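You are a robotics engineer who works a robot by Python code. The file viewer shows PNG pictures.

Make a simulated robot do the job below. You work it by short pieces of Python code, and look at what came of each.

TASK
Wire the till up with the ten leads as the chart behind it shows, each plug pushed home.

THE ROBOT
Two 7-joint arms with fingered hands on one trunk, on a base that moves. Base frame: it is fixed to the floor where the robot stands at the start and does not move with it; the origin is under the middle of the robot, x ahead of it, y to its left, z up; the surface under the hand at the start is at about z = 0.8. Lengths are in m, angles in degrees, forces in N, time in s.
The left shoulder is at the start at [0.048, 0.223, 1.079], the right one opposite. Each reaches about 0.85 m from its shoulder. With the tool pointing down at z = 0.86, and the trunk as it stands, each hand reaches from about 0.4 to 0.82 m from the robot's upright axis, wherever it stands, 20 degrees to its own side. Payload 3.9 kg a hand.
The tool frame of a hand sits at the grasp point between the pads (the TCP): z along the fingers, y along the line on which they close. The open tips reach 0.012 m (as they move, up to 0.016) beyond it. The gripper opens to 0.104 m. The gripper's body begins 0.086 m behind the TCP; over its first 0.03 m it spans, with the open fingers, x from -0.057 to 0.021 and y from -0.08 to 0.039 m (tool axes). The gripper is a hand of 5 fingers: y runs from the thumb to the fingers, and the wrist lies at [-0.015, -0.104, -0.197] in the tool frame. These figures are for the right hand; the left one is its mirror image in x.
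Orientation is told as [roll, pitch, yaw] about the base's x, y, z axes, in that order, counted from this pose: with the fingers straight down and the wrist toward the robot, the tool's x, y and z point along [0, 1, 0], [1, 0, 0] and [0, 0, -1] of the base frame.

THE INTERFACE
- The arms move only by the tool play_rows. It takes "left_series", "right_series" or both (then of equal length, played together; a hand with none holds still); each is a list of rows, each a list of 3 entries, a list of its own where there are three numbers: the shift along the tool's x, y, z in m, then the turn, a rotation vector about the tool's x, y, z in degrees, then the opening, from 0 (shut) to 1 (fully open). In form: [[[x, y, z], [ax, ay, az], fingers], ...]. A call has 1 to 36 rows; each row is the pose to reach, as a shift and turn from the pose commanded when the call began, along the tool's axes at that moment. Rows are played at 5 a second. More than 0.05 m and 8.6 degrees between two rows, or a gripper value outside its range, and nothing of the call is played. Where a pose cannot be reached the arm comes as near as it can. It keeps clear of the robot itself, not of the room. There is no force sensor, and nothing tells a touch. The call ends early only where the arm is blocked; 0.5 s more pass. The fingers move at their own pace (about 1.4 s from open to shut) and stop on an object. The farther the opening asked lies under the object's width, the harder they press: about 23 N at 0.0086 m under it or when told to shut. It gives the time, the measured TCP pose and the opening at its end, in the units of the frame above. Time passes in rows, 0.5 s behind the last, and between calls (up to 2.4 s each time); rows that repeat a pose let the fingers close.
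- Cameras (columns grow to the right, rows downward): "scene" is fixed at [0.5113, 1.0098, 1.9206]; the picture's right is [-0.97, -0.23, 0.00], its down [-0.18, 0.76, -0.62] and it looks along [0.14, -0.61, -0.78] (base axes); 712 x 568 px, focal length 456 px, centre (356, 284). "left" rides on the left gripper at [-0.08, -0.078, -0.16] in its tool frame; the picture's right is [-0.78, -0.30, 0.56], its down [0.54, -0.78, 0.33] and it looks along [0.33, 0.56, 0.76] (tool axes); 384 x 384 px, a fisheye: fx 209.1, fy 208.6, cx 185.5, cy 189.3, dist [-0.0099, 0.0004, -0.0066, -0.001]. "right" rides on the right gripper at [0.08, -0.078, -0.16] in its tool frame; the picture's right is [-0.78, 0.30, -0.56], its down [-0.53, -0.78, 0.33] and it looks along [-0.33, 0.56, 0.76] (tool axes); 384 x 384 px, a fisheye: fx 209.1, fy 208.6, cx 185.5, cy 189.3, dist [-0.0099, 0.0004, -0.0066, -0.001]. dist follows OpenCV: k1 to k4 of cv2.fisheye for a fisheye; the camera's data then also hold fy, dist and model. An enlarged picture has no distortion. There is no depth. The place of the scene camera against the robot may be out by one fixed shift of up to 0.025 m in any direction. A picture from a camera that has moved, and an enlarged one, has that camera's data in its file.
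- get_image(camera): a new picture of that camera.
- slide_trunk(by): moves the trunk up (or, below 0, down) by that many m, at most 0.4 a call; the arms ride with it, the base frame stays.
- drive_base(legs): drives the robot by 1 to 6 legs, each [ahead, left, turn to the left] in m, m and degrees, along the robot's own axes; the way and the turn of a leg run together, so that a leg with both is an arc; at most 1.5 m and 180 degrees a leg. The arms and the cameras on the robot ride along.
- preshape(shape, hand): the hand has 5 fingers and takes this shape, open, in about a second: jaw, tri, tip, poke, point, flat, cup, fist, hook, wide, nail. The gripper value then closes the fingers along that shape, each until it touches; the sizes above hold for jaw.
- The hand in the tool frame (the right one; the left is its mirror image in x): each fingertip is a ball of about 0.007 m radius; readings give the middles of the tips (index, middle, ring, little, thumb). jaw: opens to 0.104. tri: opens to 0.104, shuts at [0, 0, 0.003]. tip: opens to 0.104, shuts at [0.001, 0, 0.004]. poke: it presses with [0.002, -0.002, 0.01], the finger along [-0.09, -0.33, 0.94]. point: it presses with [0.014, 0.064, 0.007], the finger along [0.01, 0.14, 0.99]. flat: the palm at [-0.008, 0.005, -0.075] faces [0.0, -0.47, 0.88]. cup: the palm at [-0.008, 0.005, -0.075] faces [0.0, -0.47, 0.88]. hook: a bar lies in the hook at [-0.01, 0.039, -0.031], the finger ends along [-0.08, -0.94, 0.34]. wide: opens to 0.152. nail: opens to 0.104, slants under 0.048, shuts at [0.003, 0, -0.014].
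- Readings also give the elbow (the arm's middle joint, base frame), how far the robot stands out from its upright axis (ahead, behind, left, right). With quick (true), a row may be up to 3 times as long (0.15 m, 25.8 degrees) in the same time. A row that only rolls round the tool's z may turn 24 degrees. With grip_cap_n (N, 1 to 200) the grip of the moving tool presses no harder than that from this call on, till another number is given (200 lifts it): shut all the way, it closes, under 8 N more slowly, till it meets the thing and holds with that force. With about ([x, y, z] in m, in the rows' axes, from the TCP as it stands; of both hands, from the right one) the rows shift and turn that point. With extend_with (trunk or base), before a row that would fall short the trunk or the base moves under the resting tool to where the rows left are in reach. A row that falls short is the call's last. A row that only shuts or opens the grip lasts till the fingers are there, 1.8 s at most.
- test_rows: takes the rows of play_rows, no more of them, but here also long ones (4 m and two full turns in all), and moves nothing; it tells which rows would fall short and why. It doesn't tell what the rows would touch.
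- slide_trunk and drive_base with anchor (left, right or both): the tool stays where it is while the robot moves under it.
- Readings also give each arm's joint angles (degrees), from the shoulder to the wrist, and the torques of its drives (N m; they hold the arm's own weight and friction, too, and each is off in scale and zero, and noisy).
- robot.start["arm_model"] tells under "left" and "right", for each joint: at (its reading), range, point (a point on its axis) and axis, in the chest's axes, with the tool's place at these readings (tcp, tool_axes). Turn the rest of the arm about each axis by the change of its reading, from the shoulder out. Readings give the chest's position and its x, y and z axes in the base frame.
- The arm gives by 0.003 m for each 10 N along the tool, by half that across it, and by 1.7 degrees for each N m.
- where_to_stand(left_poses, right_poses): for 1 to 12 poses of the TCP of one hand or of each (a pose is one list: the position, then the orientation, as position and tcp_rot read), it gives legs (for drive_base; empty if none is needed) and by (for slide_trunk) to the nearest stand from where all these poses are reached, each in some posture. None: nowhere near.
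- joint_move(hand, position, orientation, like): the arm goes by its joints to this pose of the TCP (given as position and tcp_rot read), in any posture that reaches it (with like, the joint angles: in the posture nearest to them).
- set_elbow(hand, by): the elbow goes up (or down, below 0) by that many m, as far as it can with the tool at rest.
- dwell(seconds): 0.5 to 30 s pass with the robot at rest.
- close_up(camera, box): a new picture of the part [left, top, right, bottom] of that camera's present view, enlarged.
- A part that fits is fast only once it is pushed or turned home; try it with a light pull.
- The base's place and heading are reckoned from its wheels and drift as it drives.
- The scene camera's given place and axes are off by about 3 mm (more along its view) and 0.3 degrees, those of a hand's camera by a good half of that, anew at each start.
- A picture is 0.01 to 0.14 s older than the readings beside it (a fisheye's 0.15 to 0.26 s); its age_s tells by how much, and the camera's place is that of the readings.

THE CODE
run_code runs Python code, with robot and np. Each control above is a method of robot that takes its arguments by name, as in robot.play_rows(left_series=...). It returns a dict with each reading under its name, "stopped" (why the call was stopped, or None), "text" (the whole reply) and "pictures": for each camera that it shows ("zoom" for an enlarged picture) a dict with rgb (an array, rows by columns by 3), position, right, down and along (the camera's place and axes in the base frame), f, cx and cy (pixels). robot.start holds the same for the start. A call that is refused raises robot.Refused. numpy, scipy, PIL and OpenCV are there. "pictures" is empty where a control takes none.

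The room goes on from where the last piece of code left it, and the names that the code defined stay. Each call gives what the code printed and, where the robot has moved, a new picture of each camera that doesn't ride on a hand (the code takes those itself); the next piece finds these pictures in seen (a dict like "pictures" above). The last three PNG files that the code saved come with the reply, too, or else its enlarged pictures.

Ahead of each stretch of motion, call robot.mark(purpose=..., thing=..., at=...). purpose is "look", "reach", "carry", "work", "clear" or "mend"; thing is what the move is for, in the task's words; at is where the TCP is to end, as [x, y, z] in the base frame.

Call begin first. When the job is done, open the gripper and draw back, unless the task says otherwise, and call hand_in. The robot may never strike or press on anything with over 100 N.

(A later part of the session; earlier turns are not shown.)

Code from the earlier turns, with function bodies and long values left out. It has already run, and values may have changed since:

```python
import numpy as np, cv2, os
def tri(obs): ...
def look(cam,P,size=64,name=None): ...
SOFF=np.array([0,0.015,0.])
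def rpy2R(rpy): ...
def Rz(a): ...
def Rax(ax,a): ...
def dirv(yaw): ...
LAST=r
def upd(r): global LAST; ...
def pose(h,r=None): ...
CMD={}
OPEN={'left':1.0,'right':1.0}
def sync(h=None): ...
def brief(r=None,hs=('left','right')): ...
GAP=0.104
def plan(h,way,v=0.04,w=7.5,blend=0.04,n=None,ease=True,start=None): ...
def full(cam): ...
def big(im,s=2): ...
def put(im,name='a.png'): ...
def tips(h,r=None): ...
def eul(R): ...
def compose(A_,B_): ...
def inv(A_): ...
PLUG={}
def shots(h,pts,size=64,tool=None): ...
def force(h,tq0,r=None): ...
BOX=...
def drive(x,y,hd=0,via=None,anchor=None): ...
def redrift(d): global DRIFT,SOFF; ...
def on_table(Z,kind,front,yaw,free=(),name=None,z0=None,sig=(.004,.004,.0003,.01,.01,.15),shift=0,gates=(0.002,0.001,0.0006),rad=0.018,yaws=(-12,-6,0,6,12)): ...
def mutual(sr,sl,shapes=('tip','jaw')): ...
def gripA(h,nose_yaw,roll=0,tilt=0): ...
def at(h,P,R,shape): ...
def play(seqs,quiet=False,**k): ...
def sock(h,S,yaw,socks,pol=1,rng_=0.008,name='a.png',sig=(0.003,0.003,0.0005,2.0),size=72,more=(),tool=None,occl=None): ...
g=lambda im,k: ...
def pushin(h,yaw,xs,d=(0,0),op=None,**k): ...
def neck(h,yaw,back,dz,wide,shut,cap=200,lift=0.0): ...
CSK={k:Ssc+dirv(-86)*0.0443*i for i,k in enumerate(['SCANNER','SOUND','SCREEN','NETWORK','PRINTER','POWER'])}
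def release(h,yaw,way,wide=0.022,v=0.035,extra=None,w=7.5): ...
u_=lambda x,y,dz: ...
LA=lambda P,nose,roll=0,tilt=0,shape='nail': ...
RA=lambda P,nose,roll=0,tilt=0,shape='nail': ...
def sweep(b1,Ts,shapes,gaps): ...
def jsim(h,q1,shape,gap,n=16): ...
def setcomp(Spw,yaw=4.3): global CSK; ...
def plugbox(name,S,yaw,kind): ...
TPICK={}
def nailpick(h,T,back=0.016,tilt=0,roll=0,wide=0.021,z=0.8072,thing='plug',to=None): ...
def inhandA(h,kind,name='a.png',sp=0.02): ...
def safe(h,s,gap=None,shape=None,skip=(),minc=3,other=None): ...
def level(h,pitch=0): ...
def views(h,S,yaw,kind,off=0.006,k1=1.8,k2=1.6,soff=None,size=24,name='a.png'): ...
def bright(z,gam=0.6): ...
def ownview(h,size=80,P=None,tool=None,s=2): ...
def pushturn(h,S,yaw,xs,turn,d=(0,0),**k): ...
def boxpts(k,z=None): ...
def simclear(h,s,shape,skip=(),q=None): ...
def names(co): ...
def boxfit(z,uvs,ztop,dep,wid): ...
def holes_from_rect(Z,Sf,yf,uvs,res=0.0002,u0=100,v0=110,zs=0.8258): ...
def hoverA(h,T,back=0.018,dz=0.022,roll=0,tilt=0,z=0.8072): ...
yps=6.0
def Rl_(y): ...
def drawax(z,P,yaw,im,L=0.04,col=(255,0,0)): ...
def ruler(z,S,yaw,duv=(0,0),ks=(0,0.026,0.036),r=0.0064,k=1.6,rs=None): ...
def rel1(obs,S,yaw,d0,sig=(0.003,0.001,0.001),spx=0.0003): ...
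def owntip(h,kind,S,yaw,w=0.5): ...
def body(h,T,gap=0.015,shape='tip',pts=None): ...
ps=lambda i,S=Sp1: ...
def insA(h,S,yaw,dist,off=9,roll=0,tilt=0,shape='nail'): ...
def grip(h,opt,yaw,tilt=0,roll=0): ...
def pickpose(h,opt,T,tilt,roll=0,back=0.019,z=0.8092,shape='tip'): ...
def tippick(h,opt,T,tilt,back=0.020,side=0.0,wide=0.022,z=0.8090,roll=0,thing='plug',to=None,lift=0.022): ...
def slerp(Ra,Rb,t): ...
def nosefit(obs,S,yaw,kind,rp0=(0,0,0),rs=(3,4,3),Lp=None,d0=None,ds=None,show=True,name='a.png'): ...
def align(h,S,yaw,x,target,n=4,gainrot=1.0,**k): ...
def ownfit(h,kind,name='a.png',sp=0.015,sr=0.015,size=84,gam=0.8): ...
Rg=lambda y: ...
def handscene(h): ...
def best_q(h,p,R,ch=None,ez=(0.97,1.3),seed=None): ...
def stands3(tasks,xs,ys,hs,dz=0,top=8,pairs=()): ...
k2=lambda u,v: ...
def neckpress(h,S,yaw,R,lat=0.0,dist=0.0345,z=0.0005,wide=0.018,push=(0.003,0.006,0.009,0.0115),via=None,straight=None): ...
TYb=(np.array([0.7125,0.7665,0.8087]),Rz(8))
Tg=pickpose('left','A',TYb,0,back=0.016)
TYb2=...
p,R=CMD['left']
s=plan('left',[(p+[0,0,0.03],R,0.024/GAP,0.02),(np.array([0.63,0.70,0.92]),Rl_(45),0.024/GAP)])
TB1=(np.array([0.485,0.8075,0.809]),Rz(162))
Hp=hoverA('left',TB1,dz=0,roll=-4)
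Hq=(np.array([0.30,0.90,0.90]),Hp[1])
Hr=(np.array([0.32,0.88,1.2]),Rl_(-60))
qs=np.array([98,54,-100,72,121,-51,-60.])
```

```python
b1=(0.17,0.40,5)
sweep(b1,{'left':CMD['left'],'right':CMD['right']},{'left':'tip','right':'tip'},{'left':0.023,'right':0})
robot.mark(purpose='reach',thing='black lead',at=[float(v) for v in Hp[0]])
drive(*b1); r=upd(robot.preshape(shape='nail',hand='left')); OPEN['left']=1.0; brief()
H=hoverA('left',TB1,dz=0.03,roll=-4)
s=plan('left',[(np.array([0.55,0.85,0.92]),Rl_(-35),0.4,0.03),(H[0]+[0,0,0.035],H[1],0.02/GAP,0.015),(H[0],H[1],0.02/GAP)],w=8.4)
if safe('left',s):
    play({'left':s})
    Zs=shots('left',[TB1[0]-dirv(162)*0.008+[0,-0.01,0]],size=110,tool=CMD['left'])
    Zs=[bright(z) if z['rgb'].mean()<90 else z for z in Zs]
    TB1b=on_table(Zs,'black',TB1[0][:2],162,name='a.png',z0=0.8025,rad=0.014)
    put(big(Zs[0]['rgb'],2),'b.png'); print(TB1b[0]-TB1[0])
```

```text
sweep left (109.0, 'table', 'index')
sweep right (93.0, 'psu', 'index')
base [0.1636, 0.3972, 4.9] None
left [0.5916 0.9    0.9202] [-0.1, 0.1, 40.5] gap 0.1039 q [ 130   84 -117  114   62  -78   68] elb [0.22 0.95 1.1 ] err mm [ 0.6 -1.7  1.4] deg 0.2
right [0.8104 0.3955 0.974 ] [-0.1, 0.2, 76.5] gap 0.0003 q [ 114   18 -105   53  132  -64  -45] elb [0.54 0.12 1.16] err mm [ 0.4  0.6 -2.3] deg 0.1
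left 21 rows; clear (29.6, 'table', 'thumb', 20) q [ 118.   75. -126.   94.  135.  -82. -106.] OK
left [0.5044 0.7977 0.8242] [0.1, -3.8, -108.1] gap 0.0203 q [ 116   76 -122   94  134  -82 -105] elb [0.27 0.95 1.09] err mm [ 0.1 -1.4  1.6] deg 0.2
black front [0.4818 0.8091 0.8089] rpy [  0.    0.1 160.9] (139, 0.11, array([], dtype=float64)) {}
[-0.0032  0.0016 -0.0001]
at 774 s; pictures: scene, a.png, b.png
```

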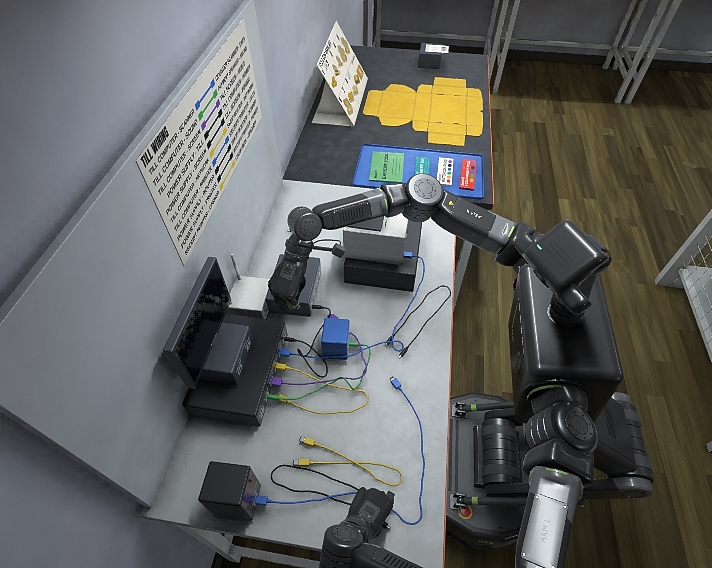

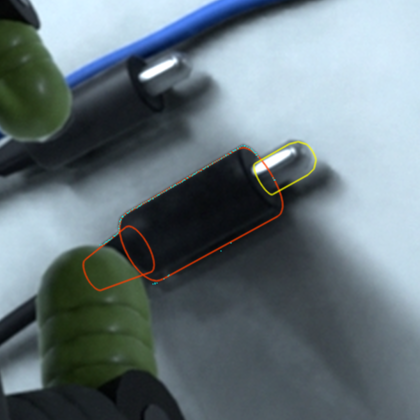

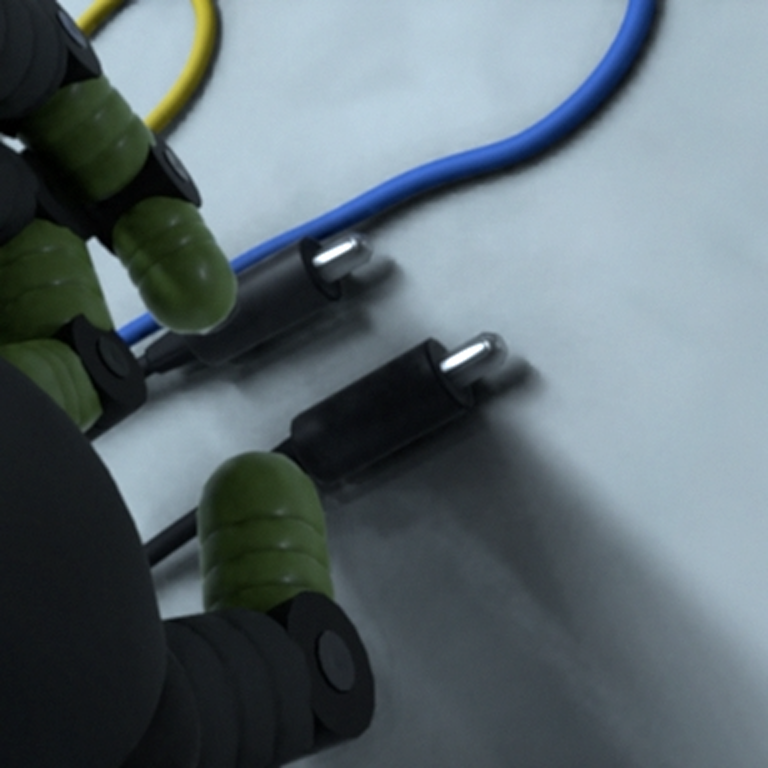

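```python
Tq=(TB1b[0]-dirv(160.9+90)*0.001,TB1b[1])
nailpick('left',Tq,back=0.019,roll=-3,wide=0.0185,thing='black lead',to=[0.80,0.30,0.826],z=0.8066)
T=ownfit('left','black',sp=0.015)
```

```text
down: force [ -1.    0.8 -14. ] tips z [0.8153 0.8124] lag [ 1.2 -2.4  6.6]
gap 0.0037 0.0 [-0.0035, 0.0028, -0.0148] [-0.0019, -0.007, -0.0156]
black front [0.4836 0.8186 0.8225] rpy [ -0.8  -0.6 143.4] (84, 0.71) pinch in plug frame [-22.    0.8   6.7]
at 781 s; pictures: scene, a.png
```

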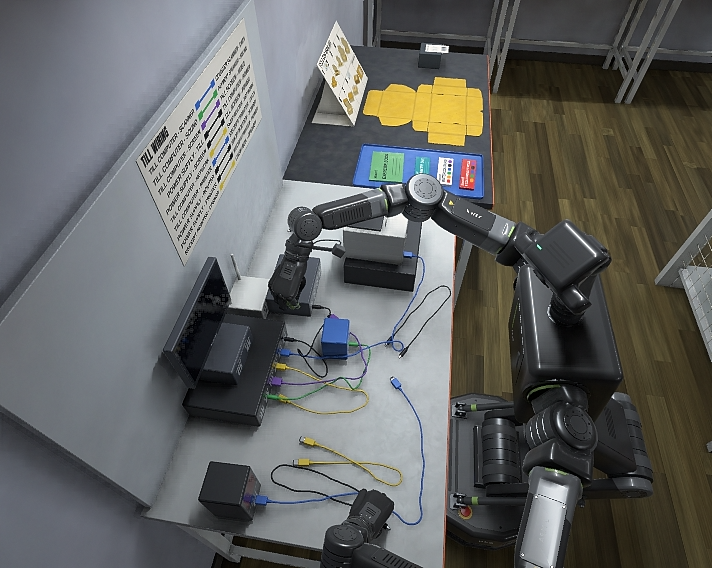

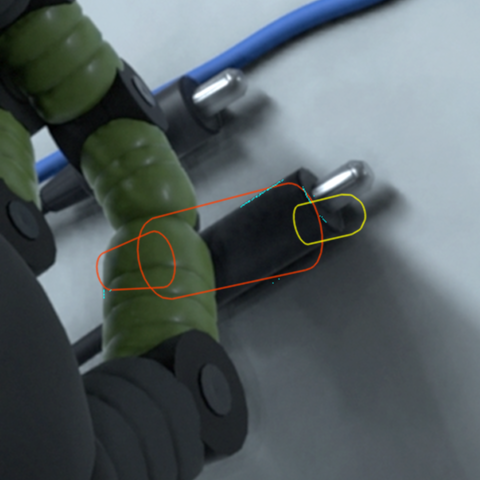

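```python
robot.mark(purpose='mend',thing='black lead',at=[float(v) for v in CMD['left'][0]])
p,R=CMD['left']; play({'left':[(p+[0.004,-0.001,0.003],R,0.021/GAP),(p+[0.012,-0.004,0.004],R,0.021/GAP)]},quiet=True,grip_cap_n=200)
Zs=shots('left',[TB1b[0]-dirv(162)*0.008+[0,-0.012,0]],size=100,tool=CMD['left']); Zs=[bright(z) for z in Zs]
TB1c=on_table(Zs,'black',TB1b[0][:2],161,name='a.png',z0=0.8025,rad=0.006)
TB2c=on_table(Zs,'black',(TB1b[0]+[0.005,-0.031,0])[:2],161,name=None,z0=0.8025,rad=0.008)
put(big(Zs[0]['rgb'],2),'b.png'); print(np.round(TB1c[1].T@(TB2c[0]-TB1c[0])*1000,1))
```

```text
black front [0.4816 0.8107 0.809 ] rpy [ -0.    0.1 161.9] (187, 0.13, array([], dtype=float64)) {}
black front [0.4843 0.7885 0.8089] rpy [ -0.   -0.1 155.9] (147, 0.27, array([], dtype=float64)) {}
[-9.5 20.3 -0.1]
at 783 s; pictures: scene, a.png, b.png
```

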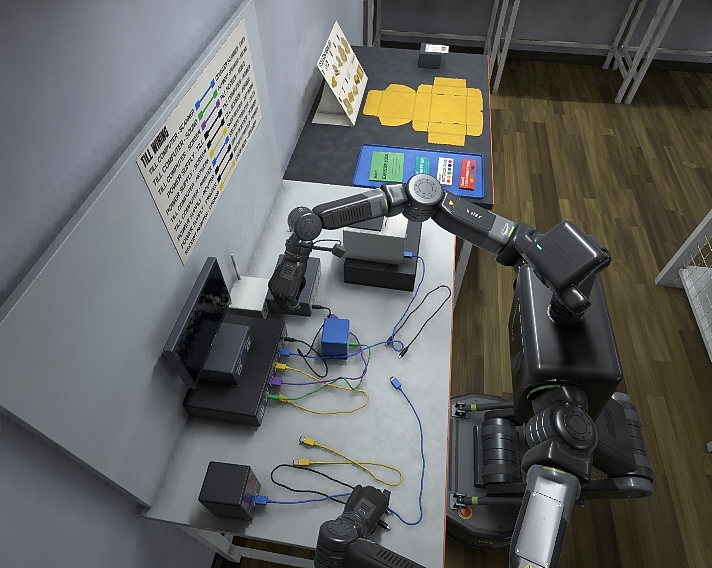

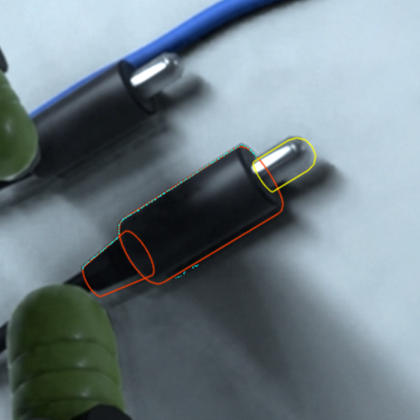

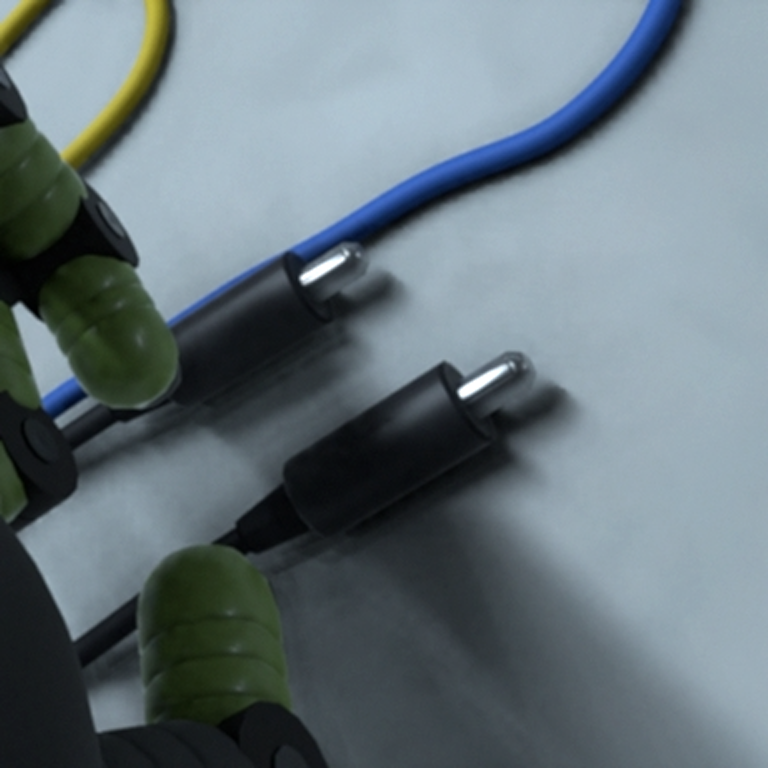

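```python
yb=161.9; Pm=TB1c[0]-dirv(yb)*0.018; Rb=gripA('left',yb,0,0)
A0=at('left',np.r_[Pm[:2],0.826],Rb,'nail'); A1=at('left',np.r_[Pm[:2],0.8165],Rb,'nail')
dv=dirv(yb)*0.014+dirv(yb-90)*0.026
A2=(A1[0]+dv,Rb); o6=0.006/GAP
tq0=np.array(LAST['left_joint torques'])
play({'left':[(A0[0]+[0,0,0.003],Rb,o6),(A0[0],Rb,o6),((A0[0]+A1[0])/2,Rb,o6),(A1[0],Rb,o6)]},quiet=True)
F=force('left',tq0); print(F,tips('left')[[0,4]],LAST['left_finger_gap'])
if F[2]>-12:
    play({'left':plan('left',[(A2[0],Rb,o6)],n=4)+[(A2[0]+[0,0,0.006],Rb,0.021/GAP),(A2[0]+[0,0,0.012],Rb,0.021/GAP)]},quiet=True)
    Zs=shots('left',[TB1c[0]+dv-dirv(162)*0.008+[0,-0.012,0]],size=110,tool=CMD['left']); Zs=[bright(z) for z in Zs]
    TB1d=on_table(Zs,'black',(TB1c[0]+dv)[:2],161,name='a.png',z0=0.8025,rad=0.008)
    put(big(Zs[0]['rgb'],2),'b.png'); print(np.round(TB1d[1].T@(TB2c[0]-TB1d[0])*1000,1))
```

```text
[-0.2 -0.1 -0.9] [[0.4971 0.7947 0.8165]
 [0.5031 0.8139 0.8186]] 0.0066
black front [0.4856 0.8348 0.809 ] rpy [  0.    0.1 157.5] (165, 0.2, array([], dtype=float64)) {}
[-16.5  43.3  -0.1]
at 789 s; pictures: scene, a.png, b.png
```

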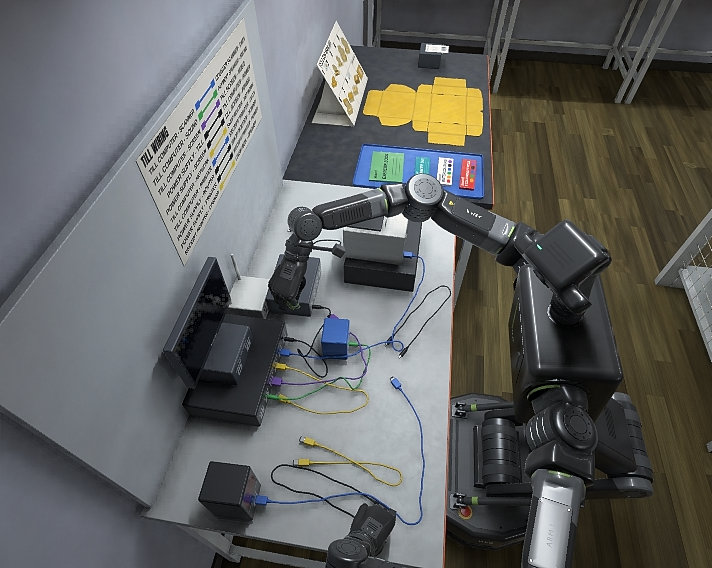

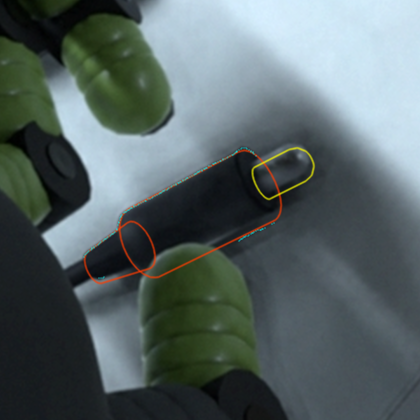

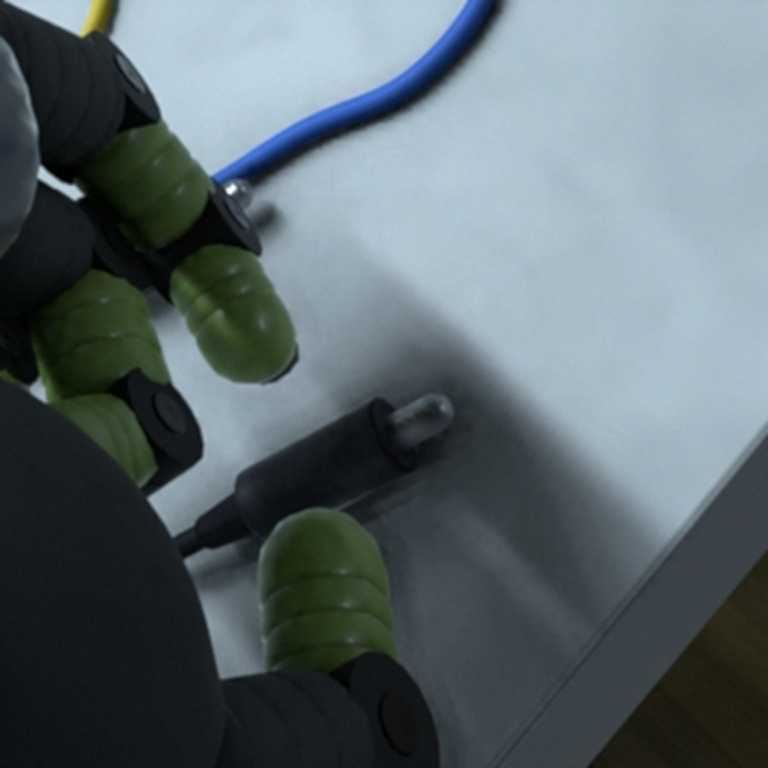

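```python
def nailpick(h,T,back=0.018,tilt=0,roll=0,wide=0.021,z=0.8066,thing='plug',to=None):
    yaw=eul(T[1])[2]; P=T[0]-dirv(yaw)*back; P[2]=z
    Tg=at(h,P,gripA(h,yaw,roll,tilt),'nail'); tq0=np.array(LAST[h+'_joint torques'])
    play({h:plan(h,[(Tg[0]+[0,0,0.013],Tg[1],wide/GAP,0.004),(Tg[0],Tg[1],wide/GAP)],n=4)},quiet=True)
    lag=(pose(h)[0]-Tg[0])*1000
    print('down: force',force(h,tq0),'tips z',np.round(tips(h)[[0,4],2],4),'lag',np.round(lag,1))
    if lag[2]>3.2: print('BLOCKED'); return False
    p,R=CMD[h]; robot.mark(purpose='carry',thing=thing,at=[float(x) for x in (p if to is None else to)])
    play({h:[(p,R,0.0)]},grip_cap_n=5,quiet=True); TPICK[h]=(pose(h),T)
    u=lambda d:(p+np.array([0,0,d]),R,0.0)
    play({h:[u(0.008),u(0.016)]},quiet=True); g1=LAST[h+'_finger_gap']
    play({h:[u(0.020),u(0.022)]},grip_cap_n=12,quiet=True)
    print('gap',g1,LAST[h+'_finger_gap'],LAST[h+'_fingertips'][0],LAST[h+'_fingertips'][4])
    PLUG[h]=compose(inv(TPICK[h][0]),T); return True
if nailpick('left',TB1d,back=0.019,wide=0.020,thing='black lead',to=[0.80,0.30,0.826]):
    T=ownfit('left','black',sp=0.015)
```

```text
down: force [-0.5 -0.1 -1. ] tips z [0.8064 0.8078] lag [ 0.3 -1.9  0.8]
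gap 0.0074 0.0063 [-0.0047, 0.0096, -0.0143] [-0.0022, -0.012, -0.0154]
black front [0.4869 0.8363 0.8264] rpy [ -0.2   0.1 154.2] (305, 0.34) pinch in plug frame [-18.    0.6   2.3]
at 796 s; pictures: scene, a.png
```

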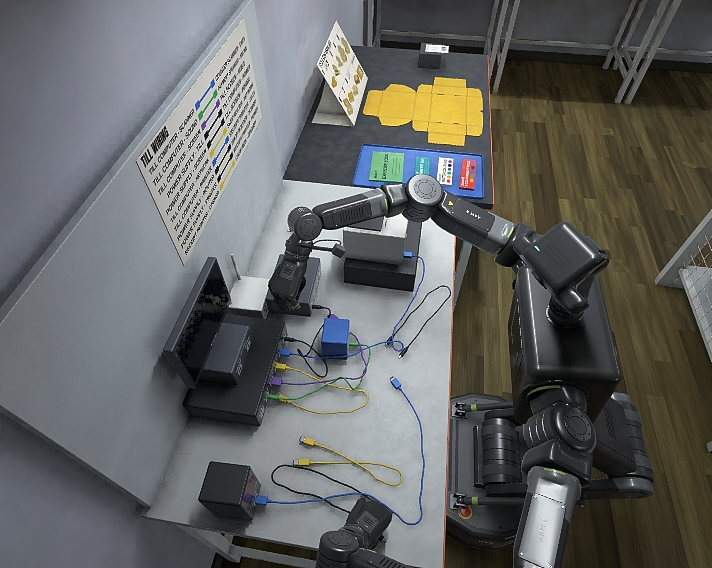

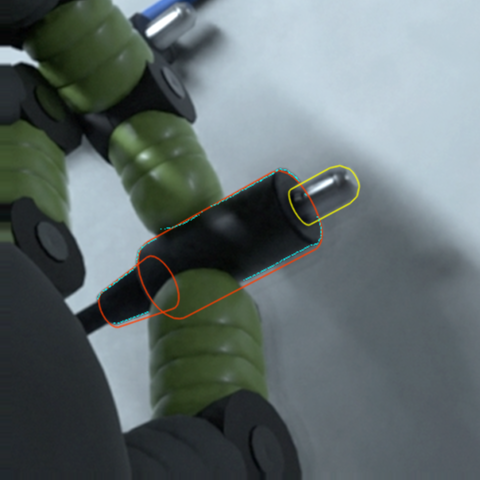

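```python
p,R=CMD['left']
s=plan('left',[(p+[-0.03,0.012,0.02],R,0.0,0.02),(np.array([0.31,0.94,0.87]),R,0.0)],v=0.03)
if safe('left',s,gap=0.006):
    play({'left':s},grip_cap_n=200)
    zs_=look('scene',np.array([0.55,0.78,0.81])-SOFF,220); put(g(zs_['rgb'],1.3),'b.png')
    zr=shots('right',[np.array([0.52,0.82,0.82])],size=130,tool=pose('right'))[0]; put(big(g(zr['rgb'],1.1),2),'c.png')
```

```text
left 10 rows; clear (26.9, 'table', 'index', 0) q [ 101.  110.  -93.   99.  120. -112. -122.] OK
left [0.3115 0.9407 0.8698] [-0.1, 0.0, -112.6] gap 0.0053 q [ 111  110 -100  100  117 -115 -120] elb [0.08 0.93 1.05] err mm [ 1.5  0.7 -0.2] deg 0.1
at 803 s; pictures: scene, b.png, c.png
```

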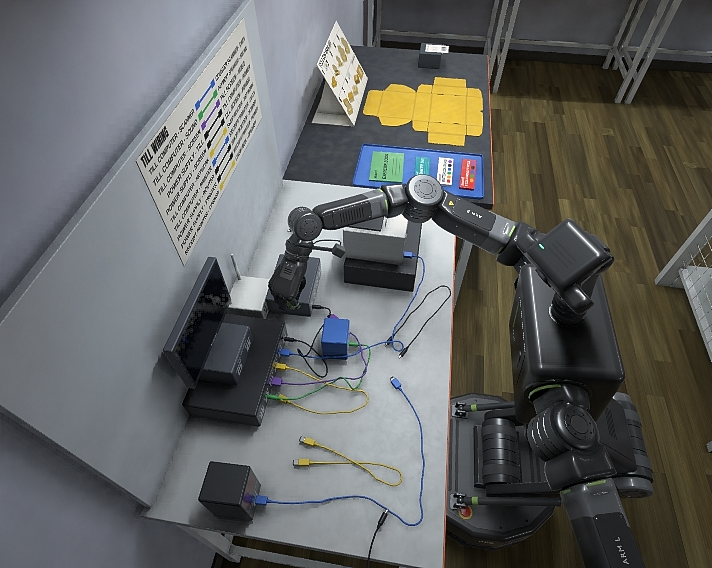

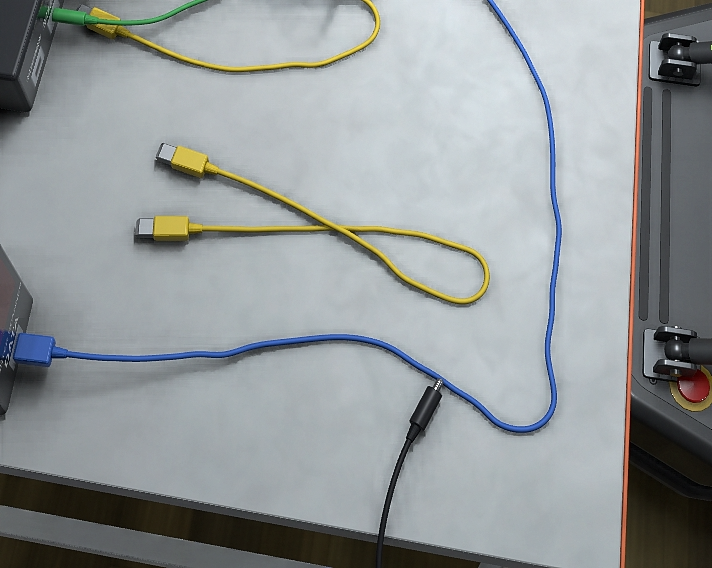

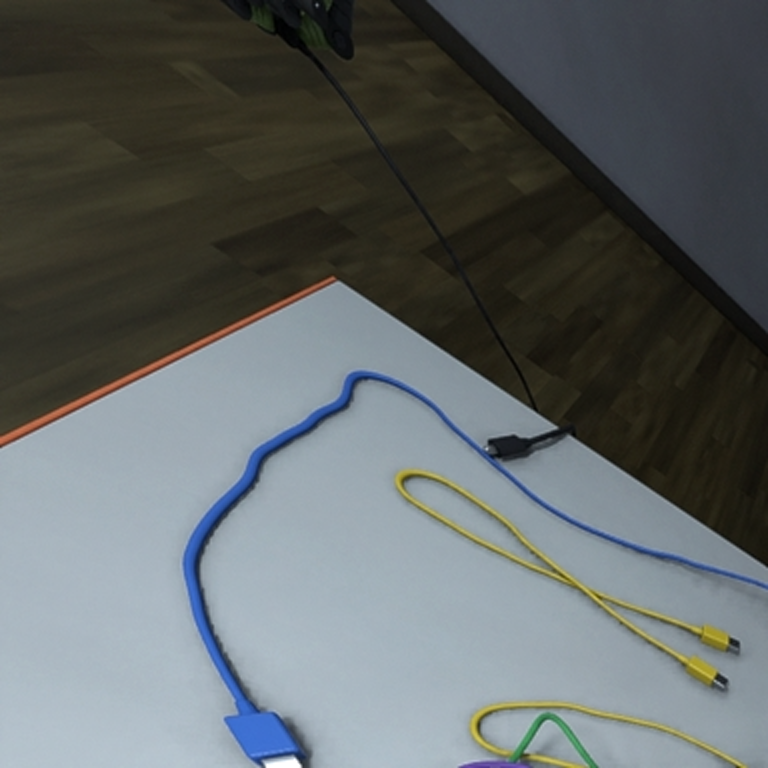

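```python
Rh=Rax([0,1,0],-25)@Rl_(10)
s=plan('left',[(np.array([0.40,0.93,0.96]),Rl_(-75),0.0,0.05),(np.array([0.50,0.86,1.08]),Rax([0,1,0],-10)@Rl_(-25),0.0,0.05),(np.array([0.56,0.80,1.20]),Rh,0.0)],w=8.3)
robot.mark(purpose='carry',thing='black lead',at=[0.80,0.30,0.826])
if safe('left',s,gap=0.006):
    play({'left':s})
    r=upd(robot.slide_trunk(by=0.15)); sync(); brief(); print(r['trunk travel left (down, up)'])
    zr=full('right'); put(big(g(zr['rgb'],1.1),2),'c.png')
    put(g(big(full('left')['rgb'],2),1.2),'a.png')
```

```text
left 18 rows; clear (115.4, 'table', 'index', 0) q [122.  80. -59. 118.  80. -88.  42.] OK
left [0.5601 0.7987 1.1985] [-4.6, -24.8, 10.8] gap 0.0054 q [115  78 -51 118  79 -90  42] elb [0.24 0.95 1.12] err mm [ 0.1 -1.3 -1.5] deg 0.3
left [0.5611 0.7989 1.3489] [-4.9, -24.5, 10.9] gap 0.0054 q [ 87  69 -29 114  70 -96  39] elb [0.26 0.93 1.24] err mm [0. 0. 0.] deg 0.0
right [0.8106 0.3959 1.1246] [-0.2, 0.2, 76.6] gap 0.0003 q [ 89   6 -50  32  82 -85 -49] elb [0.52 0.19 1.24] err mm [0. 0. 0.] deg 0.0
[-0.347, 0.044]
at 812 s; pictures: scene, c.png, a.png
```

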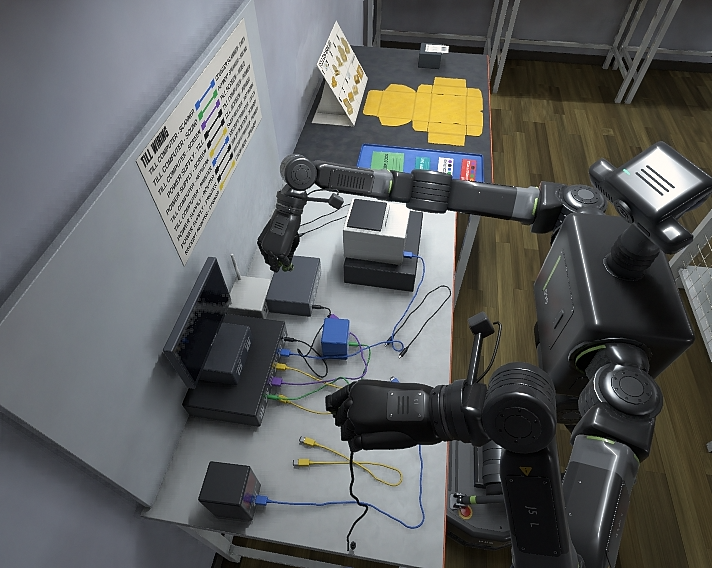

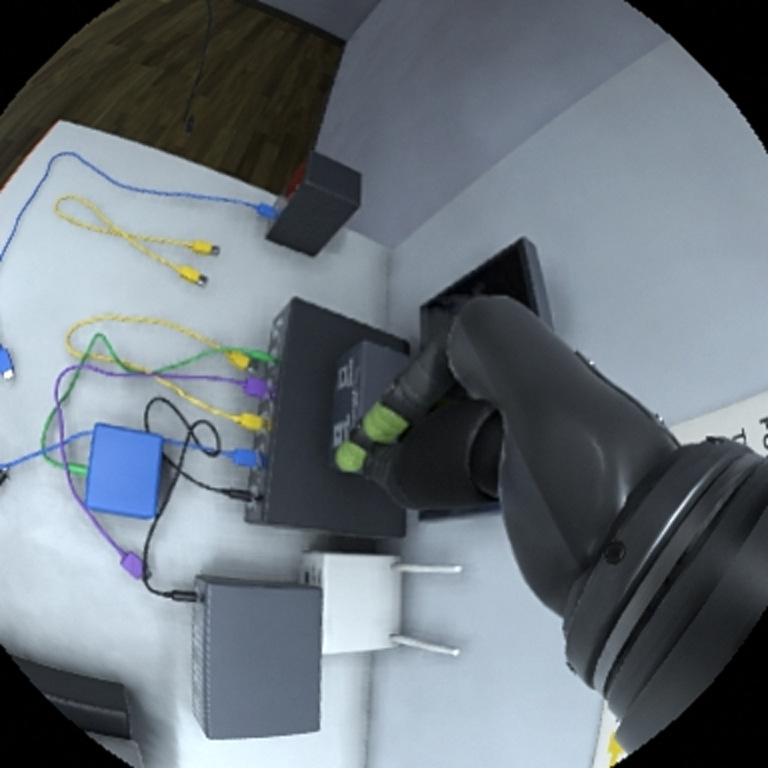

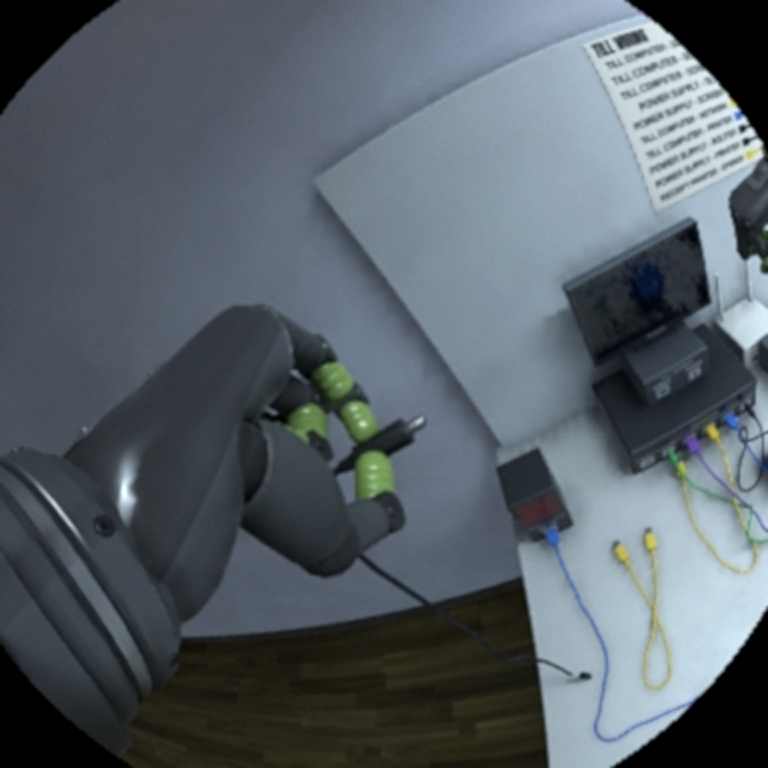

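```python
zs_=full('scene'); zs2=dict(zs_); zs2['position']=np.array(zs_['position'])+SOFF
zr=full('right'); zl=full('left')
X,res=tri([(zs2,352,546),(zr,94,64),(zl,293,338)]); print(X,res)
print(LAST['chest position'],LAST['chest axes'])
```

```text
[0.5508 0.8432 0.8628] [np.float64(0.027016382838572935), np.float64(0.047615854466745315), np.float64(0.0616393832736812)]
[0.1406, 0.3988, 1.2332] [[0.9962, 0.086, -0.01], [-0.086, 0.9963, -0.0016], [0.0098, 0.0025, 0.9999]]
at 815 s; pictures: none, as the robot has not moved
```

```python
b1=(0.26,0.075,10)
sweep(b1,{'left':CMD['left'],'right':CMD['right']},{'left':'nail','right':'tip'},{'left':0.006,'right':0})
p,R=CMD['left']
s=plan('left',[(p+[0,-0.02,0.045],R,0.0)])
if safe('left',s,gap=0.006):
    play({'left':s}); drive(*b1); brief()
    zs_=full('scene'); zr=full('right'); zl=full('left')
    put(np.hstack([big(g(zr['rgb'],1.1),2),big(g(zl['rgb'],1.1),2)]),'a.png')
```

```text
sweep left (398.1, 'wall', 'index')
sweep right (107.0, 'wall', 'palm')
left 3 rows; clear (396.7, 'table', 'arm', 0) q [  97.   60.  -31.  109.   68. -104.   38.] OK
left [0.5606 0.7786 1.3941] [-4.9, -24.5, 10.9] gap 0.0053 q [  98   60  -32  109   68 -105   38] elb [0.3  0.91 1.27] err mm [-0.5 -0.3  0.2] deg 0.0
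base [0.2604, 0.0709, 10.2] None
left [0.6199 0.487  1.395 ] [-4.8, -24.4, 16.3] gap 0.0053 q [  97   60  -31  109   68 -105   38] elb [0.35 0.6  1.27] err mm [0. 0. 0.] deg 0.0
right [0.9047 0.1299 1.1241] [-0.2, 0.1, 82.0] gap 0.0003 q [ 89   6 -50  32  82 -85 -49] elb [ 0.64 -0.11  1.24] err mm [0. 0. 0.] deg 0.0
at 824 s; pictures: scene, a.png
```

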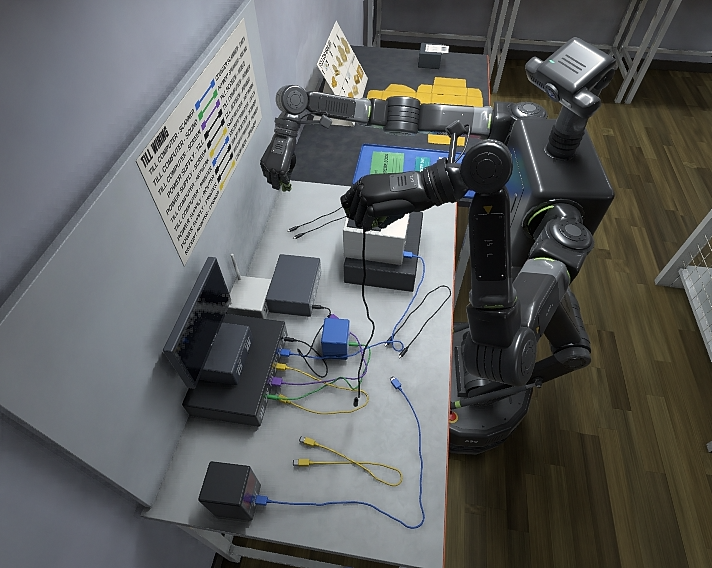

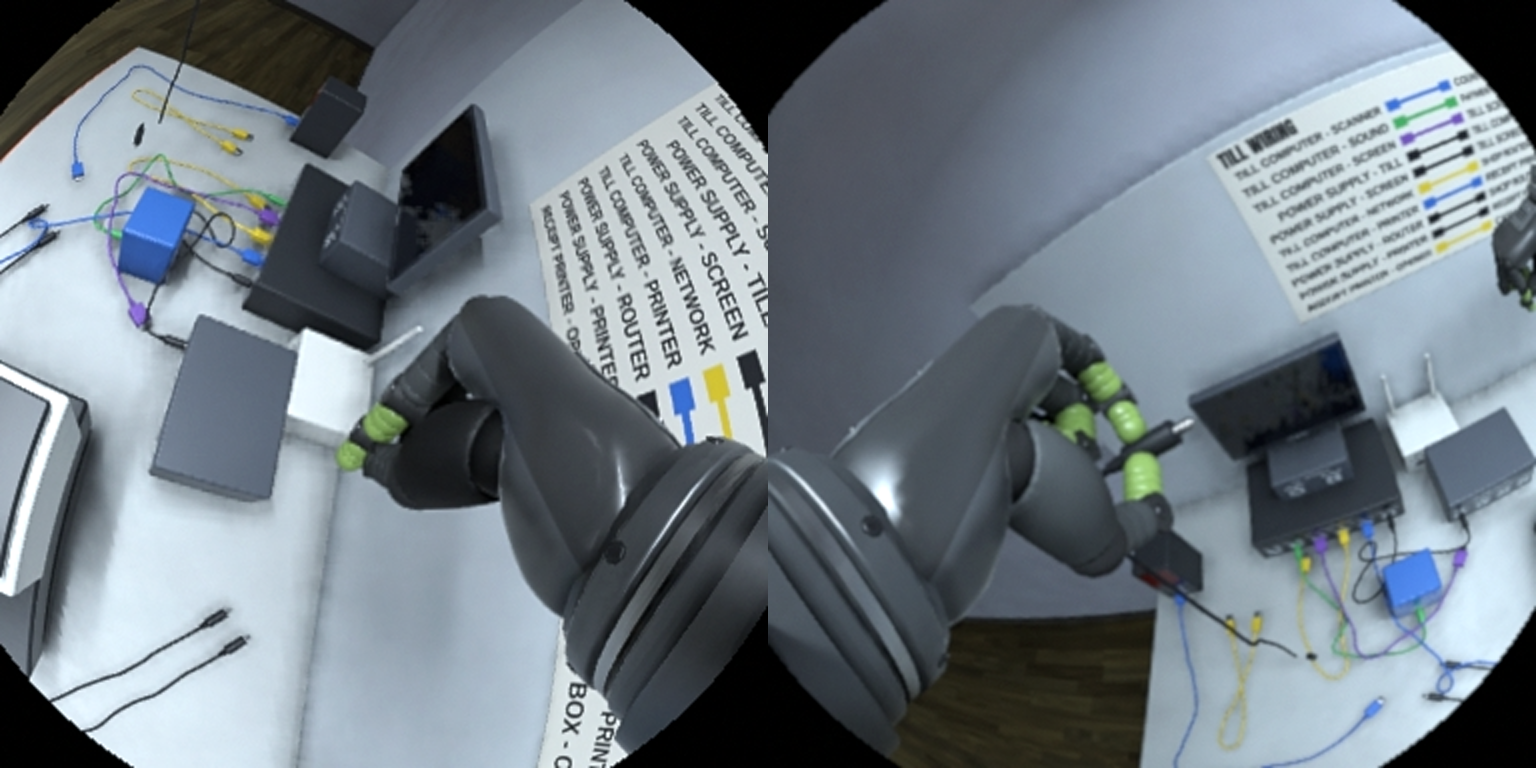

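```python
p,R=CMD['left']
s=plan('left',[(np.array([0.595,0.36,1.40]),R,0.0,0.06),(np.array([0.635,0.165,1.385]),R,0.0)],n=15)
mutual([CMD['right']+(0.0,)]*len(s),s,('tip','nail'))
if safe('left',s,gap=0.006):
    play({'left':s})
    obs=[]
    zs_=look('scene',np.array([0.62,0.27,0.85])-SOFF,160); put(g(zs_['rgb'],1.2),'b.png')
    zr=shots('right',[np.array([0.62,0.27,0.85])],size=130,tool=pose('right'))[0]; put(big(g(zr['rgb'],1.1),2),'c.png')
```

```text
mutual (196.3, 'other index', 'cam')
left 15 rows; clear (363.1, 'paper', 'thumb', 14) q [ 126.   20.  -66.  111.   71. -112.   88.] OK
left [0.6351 0.1621 1.3847] [-4.7, -24.4, 16.3] gap 0.0053 q [ 137   23  -79  111   78 -101   91] elb [0.42 0.44 1.46] err mm [ 0.1 -2.9 -0.3] deg 0.1
at 832 s; pictures: scene, b.png, c.png
```

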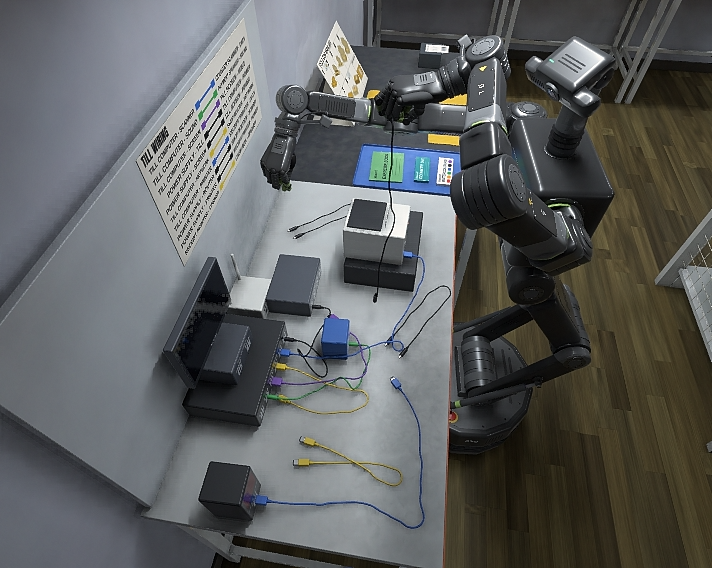

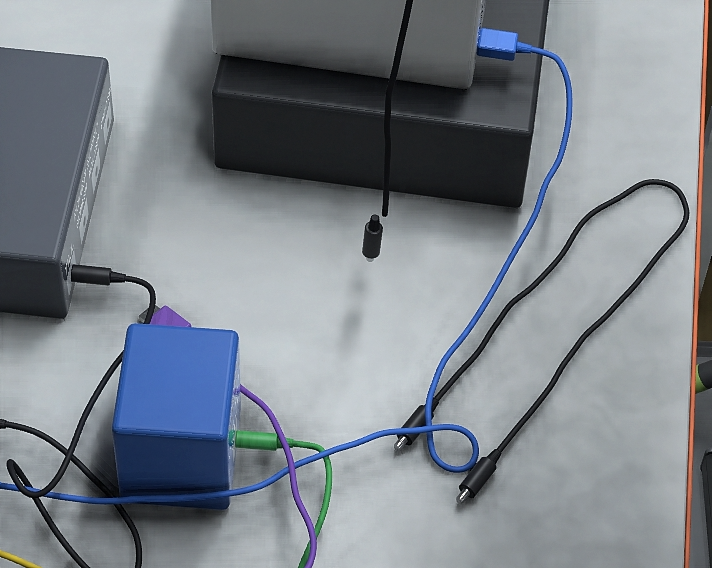

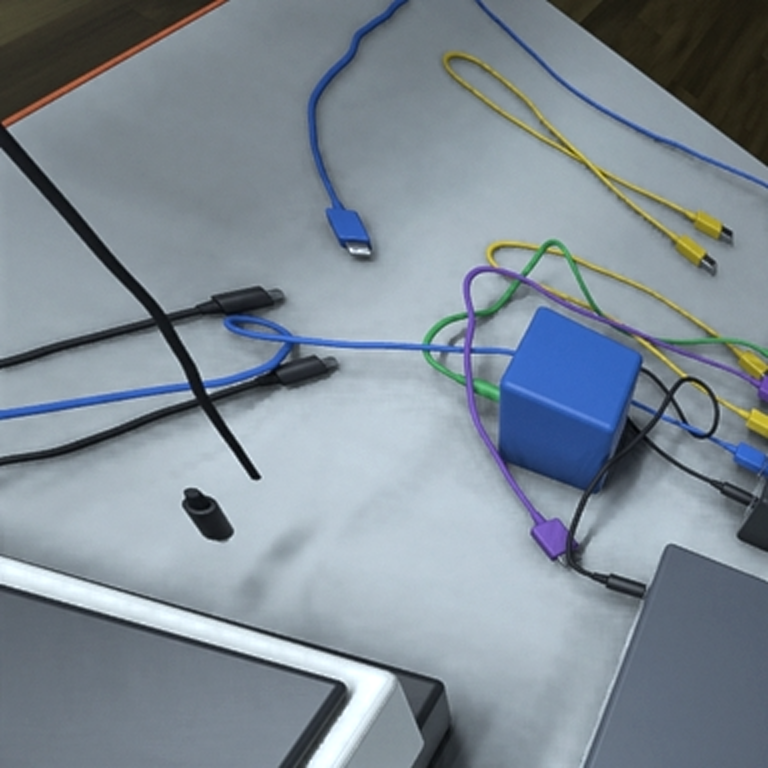

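```python
p,R=CMD['left']
s=plan('left',[(np.array([0.635,0.20,1.345]),R,0.0,0.02),(np.array([0.635,0.35,1.285]),Rax([0,1,0],-15)@Rl_(25),0.0,0.04),(np.array([0.64,0.42,1.17]),Rl_(45),0.0)],v=0.03)
if safe('left',s,gap=0.006):
    play({'left':s})
    r=upd(robot.slide_trunk(by=-0.15)); sync(); brief(); print(r['trunk travel left (down, up)'],r['chest position'])
    zs_=look('scene',np.array([0.64,0.30,0.85])-SOFF,160); put(g(zs_['rgb'],1.2),'b.png')
    zr=shots('right',[np.array([0.64,0.30,0.83])],size=150,tool=pose('right'))[0]; put(big(g(zr['rgb'],1.1),2),'c.png')
```

```text
left 14 rows; clear (283.6, 'speaker', 'index', 13) q [ 116.   57.  -94.  120.   73. -101.   91.] OK
left [0.6402 0.4194 1.1686] [-0.1, -0.3, 45.2] gap 0.0053 q [ 116   57  -94  120   73 -102   92] elb [0.36 0.59 1.32] err mm [ 0.2 -0.6 -1.4] deg 0.4
left [0.6377 0.4195 1.02  ] [0.1, 0.0, 45.2] gap 0.0054 q [ 107   58  -70  126   72 -115   92] elb [0.4  0.6  1.12] err mm [0. 0. 0.] deg 0.0
right [0.9036 0.1294 0.9767] [-0.3, 0.2, 82.0] gap 0.0003 q [ 85   6 -28  52  62 -96 -41] elb [ 0.67 -0.11  1.03] err mm [0. 0. 0.] deg 0.0
[-0.198, 0.194] [0.272, 0.0752, 1.0834]
at 843 s; pictures: scene, b.png, c.png
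```

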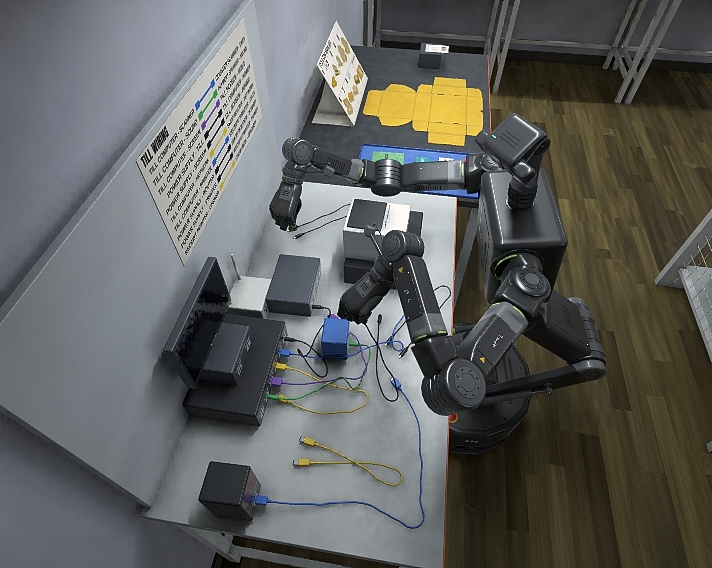

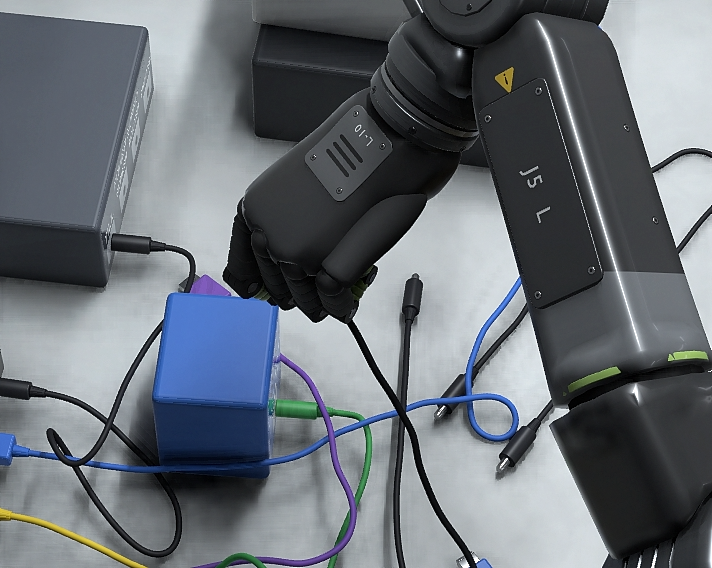

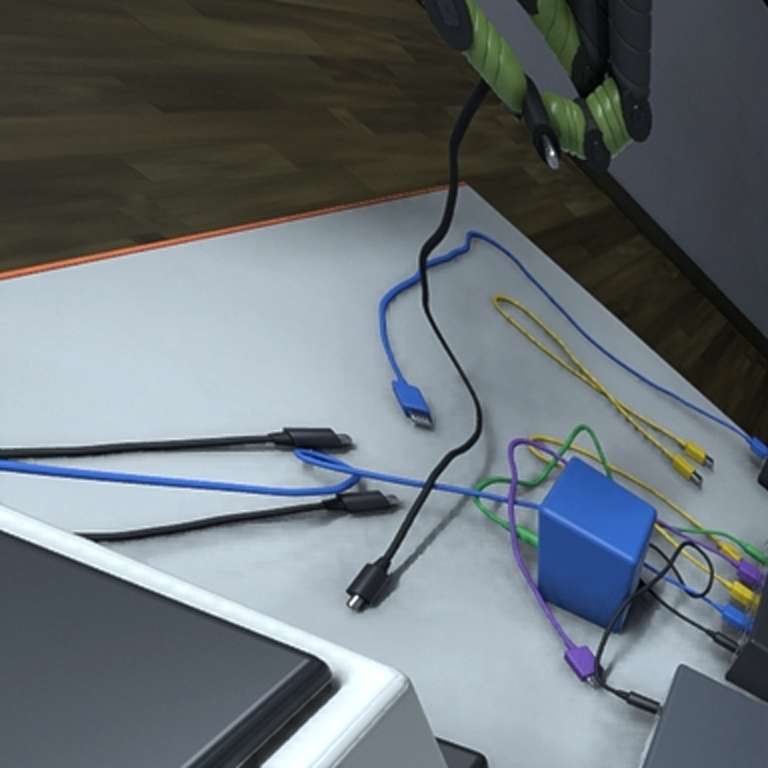

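```python
Ss,ys,Z=sock('left',[0.82,0.236,0.8268],6,[(0,'black'),(0.044,'black'),(0.088,'black')],rng_=0.015,tool=pose('left'),name='a.png')
Zs=shots('left',[CSK['POWER']-dirv(4.4)*0.015],size=48,tool=pose('left'))
Tn_=on_table(Zs,'black',CSK['POWER'][:2],4.4,name='b.png',z0=0.8257-0.0064,rad=0.014,yaws=(0,),sig=(.004,.004,.0003,.005,.005,.02)); print(Tn_[0]-CSK['POWER'])
```

```text
face [0.8133 0.2389 0.8273] yaw 5.8 moved mm [-0.2 -0.   0.5] n 871 rms 0.16
black front [0.8521 0.4093 0.8257] rpy [ 0.  -0.   4.7] (169, 0.3, array([], dtype=float64)) {}
[-0.006   0.0006 -0.    ]
at 847 s; pictures: a.png, b.png
```

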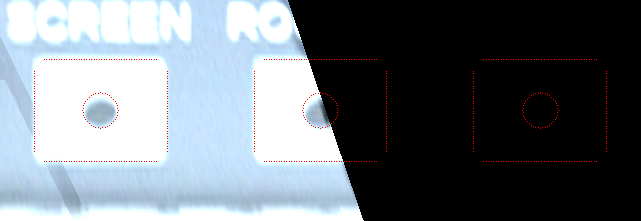

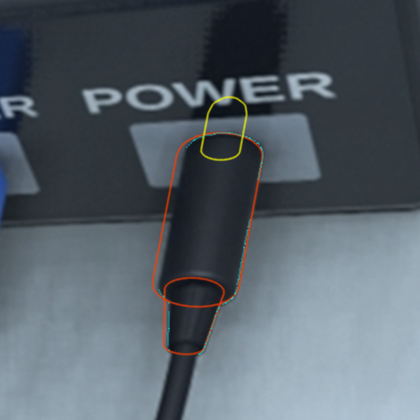

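```python
redrift([-0.006,0.0006]); setcomp(np.array([0.8521,0.4093,0.8257]),4.4)
def setpsu(Stl,yaw,plugs=(0,)):
    global PSK,yps
    yps=yaw; PSK=[Stl-dirv(yaw+90)*0.044*i for i in range(4)]
    BOX['psu']=(tuple((Stl+dirv(yaw+90)*0.024)[:2]),yaw,0.13,0.18,0.8,0.871)
    for i in plugs: plugbox('till' if i==0 else 'ps%d'%i,PSK[i],yaw,'black')
setpsu(np.array([0.8089,0.2827,0.827]),5.8)
robot.mark(purpose='reach',thing='power supply',at=[0.893,0.08,0.826])
r=upd(robot.set_elbow(hand='right',by=0.11)); brief(r,['right'])
Rk=rpy2R([0,0,105]); Pk=np.array([0.8925,0.080,0.826])
s1=plan('right',[(Pk+[0,0,0.08],Rk,0.0,0.03),(Pk,Rk,0.0)])
s2=plan('right',[(Pk+dirv(95.5)*0.045,Rk,0.0)],start=s1[-1],v=0.014)
print(simclear('right',s1,'tip'),simclear('right',s1+plan('right',[(Pk+dirv(95.5)*0.08,Rk,0.0)],start=s1[-1]),'tip',skip=('psu',)))
if safe('right',s1):
    play({'right':s1})
    robot.mark(purpose='work',thing='power supply',at=[float(v) for v in Pk+dirv(95.5)*0.08])
    tq0=np.array(LAST['right_joint torques'])
    play({'right':s2}); print(force('right',tq0))
    z=look('scene',np.array([0.88,0.26,0.85])-SOFF,140); put(bright(z)['rgb'],'b.png')
    Ss,ys,Z=sock('left',[0.810,0.267,0.827],5.8,[(0,'black'),(0.044,'black')],rng_=0.012,tool=pose('left'),name='a.png')
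```

```text
drift now [-0.0141  0.0021  0.    ]
right [0.9042 0.1282 0.9755] [-0.1, 0.2, 82.0] gap 0.0003 q [107  19 -89  52 118 -70 -40] elb [ 0.67 -0.17  1.13] err mm [ 0.6 -1.2 -1.2] deg 0.2
((13.8, 'psu', 'index', 5, np.float64(0.0)), array([ 92.,  20., -87.,  46., 121., -75., -75.]), array([ 0.678, -0.178,  1.043]), np.float64(0.1)) ((3.4, 'printer', 'arm', 10, np.float64(0.0)), array([ 92.,   9., -87.,  37., 120., -73., -73.]), array([ 0.679, -0.111,  1.043]), np.float64(0.1))
right 7 rows; clear (13.8, 'psu', 'index', 5) q [ 92.  20. -87.  46. 121. -75. -75.] OK
right [0.8931 0.079  0.8248] [0.0, -0.1, 104.9] gap 0.0003 q [ 91  21 -85  46 119 -75 -75] elb [ 0.67 -0.18  1.04] err mm [ 0.6 -1.  -1.2] deg 0.1
right [0.8908 0.1204 0.823 ] [-0.2, -0.9, 104.5] gap 0.0003 q [ 91  15 -86  42 120 -73 -74] elb [ 0.68 -0.15  1.04] err mm [ 2.6 -4.4 -3. ] deg 1.0
[-2.8  8.1 -0.1]
face [0.8114 0.2602 0.8265] yaw 7.7 moved mm [ 0.1  0.  -0.5] n 800 rms 0.16
at 856 s; pictures: scene, b.png, a.png
```

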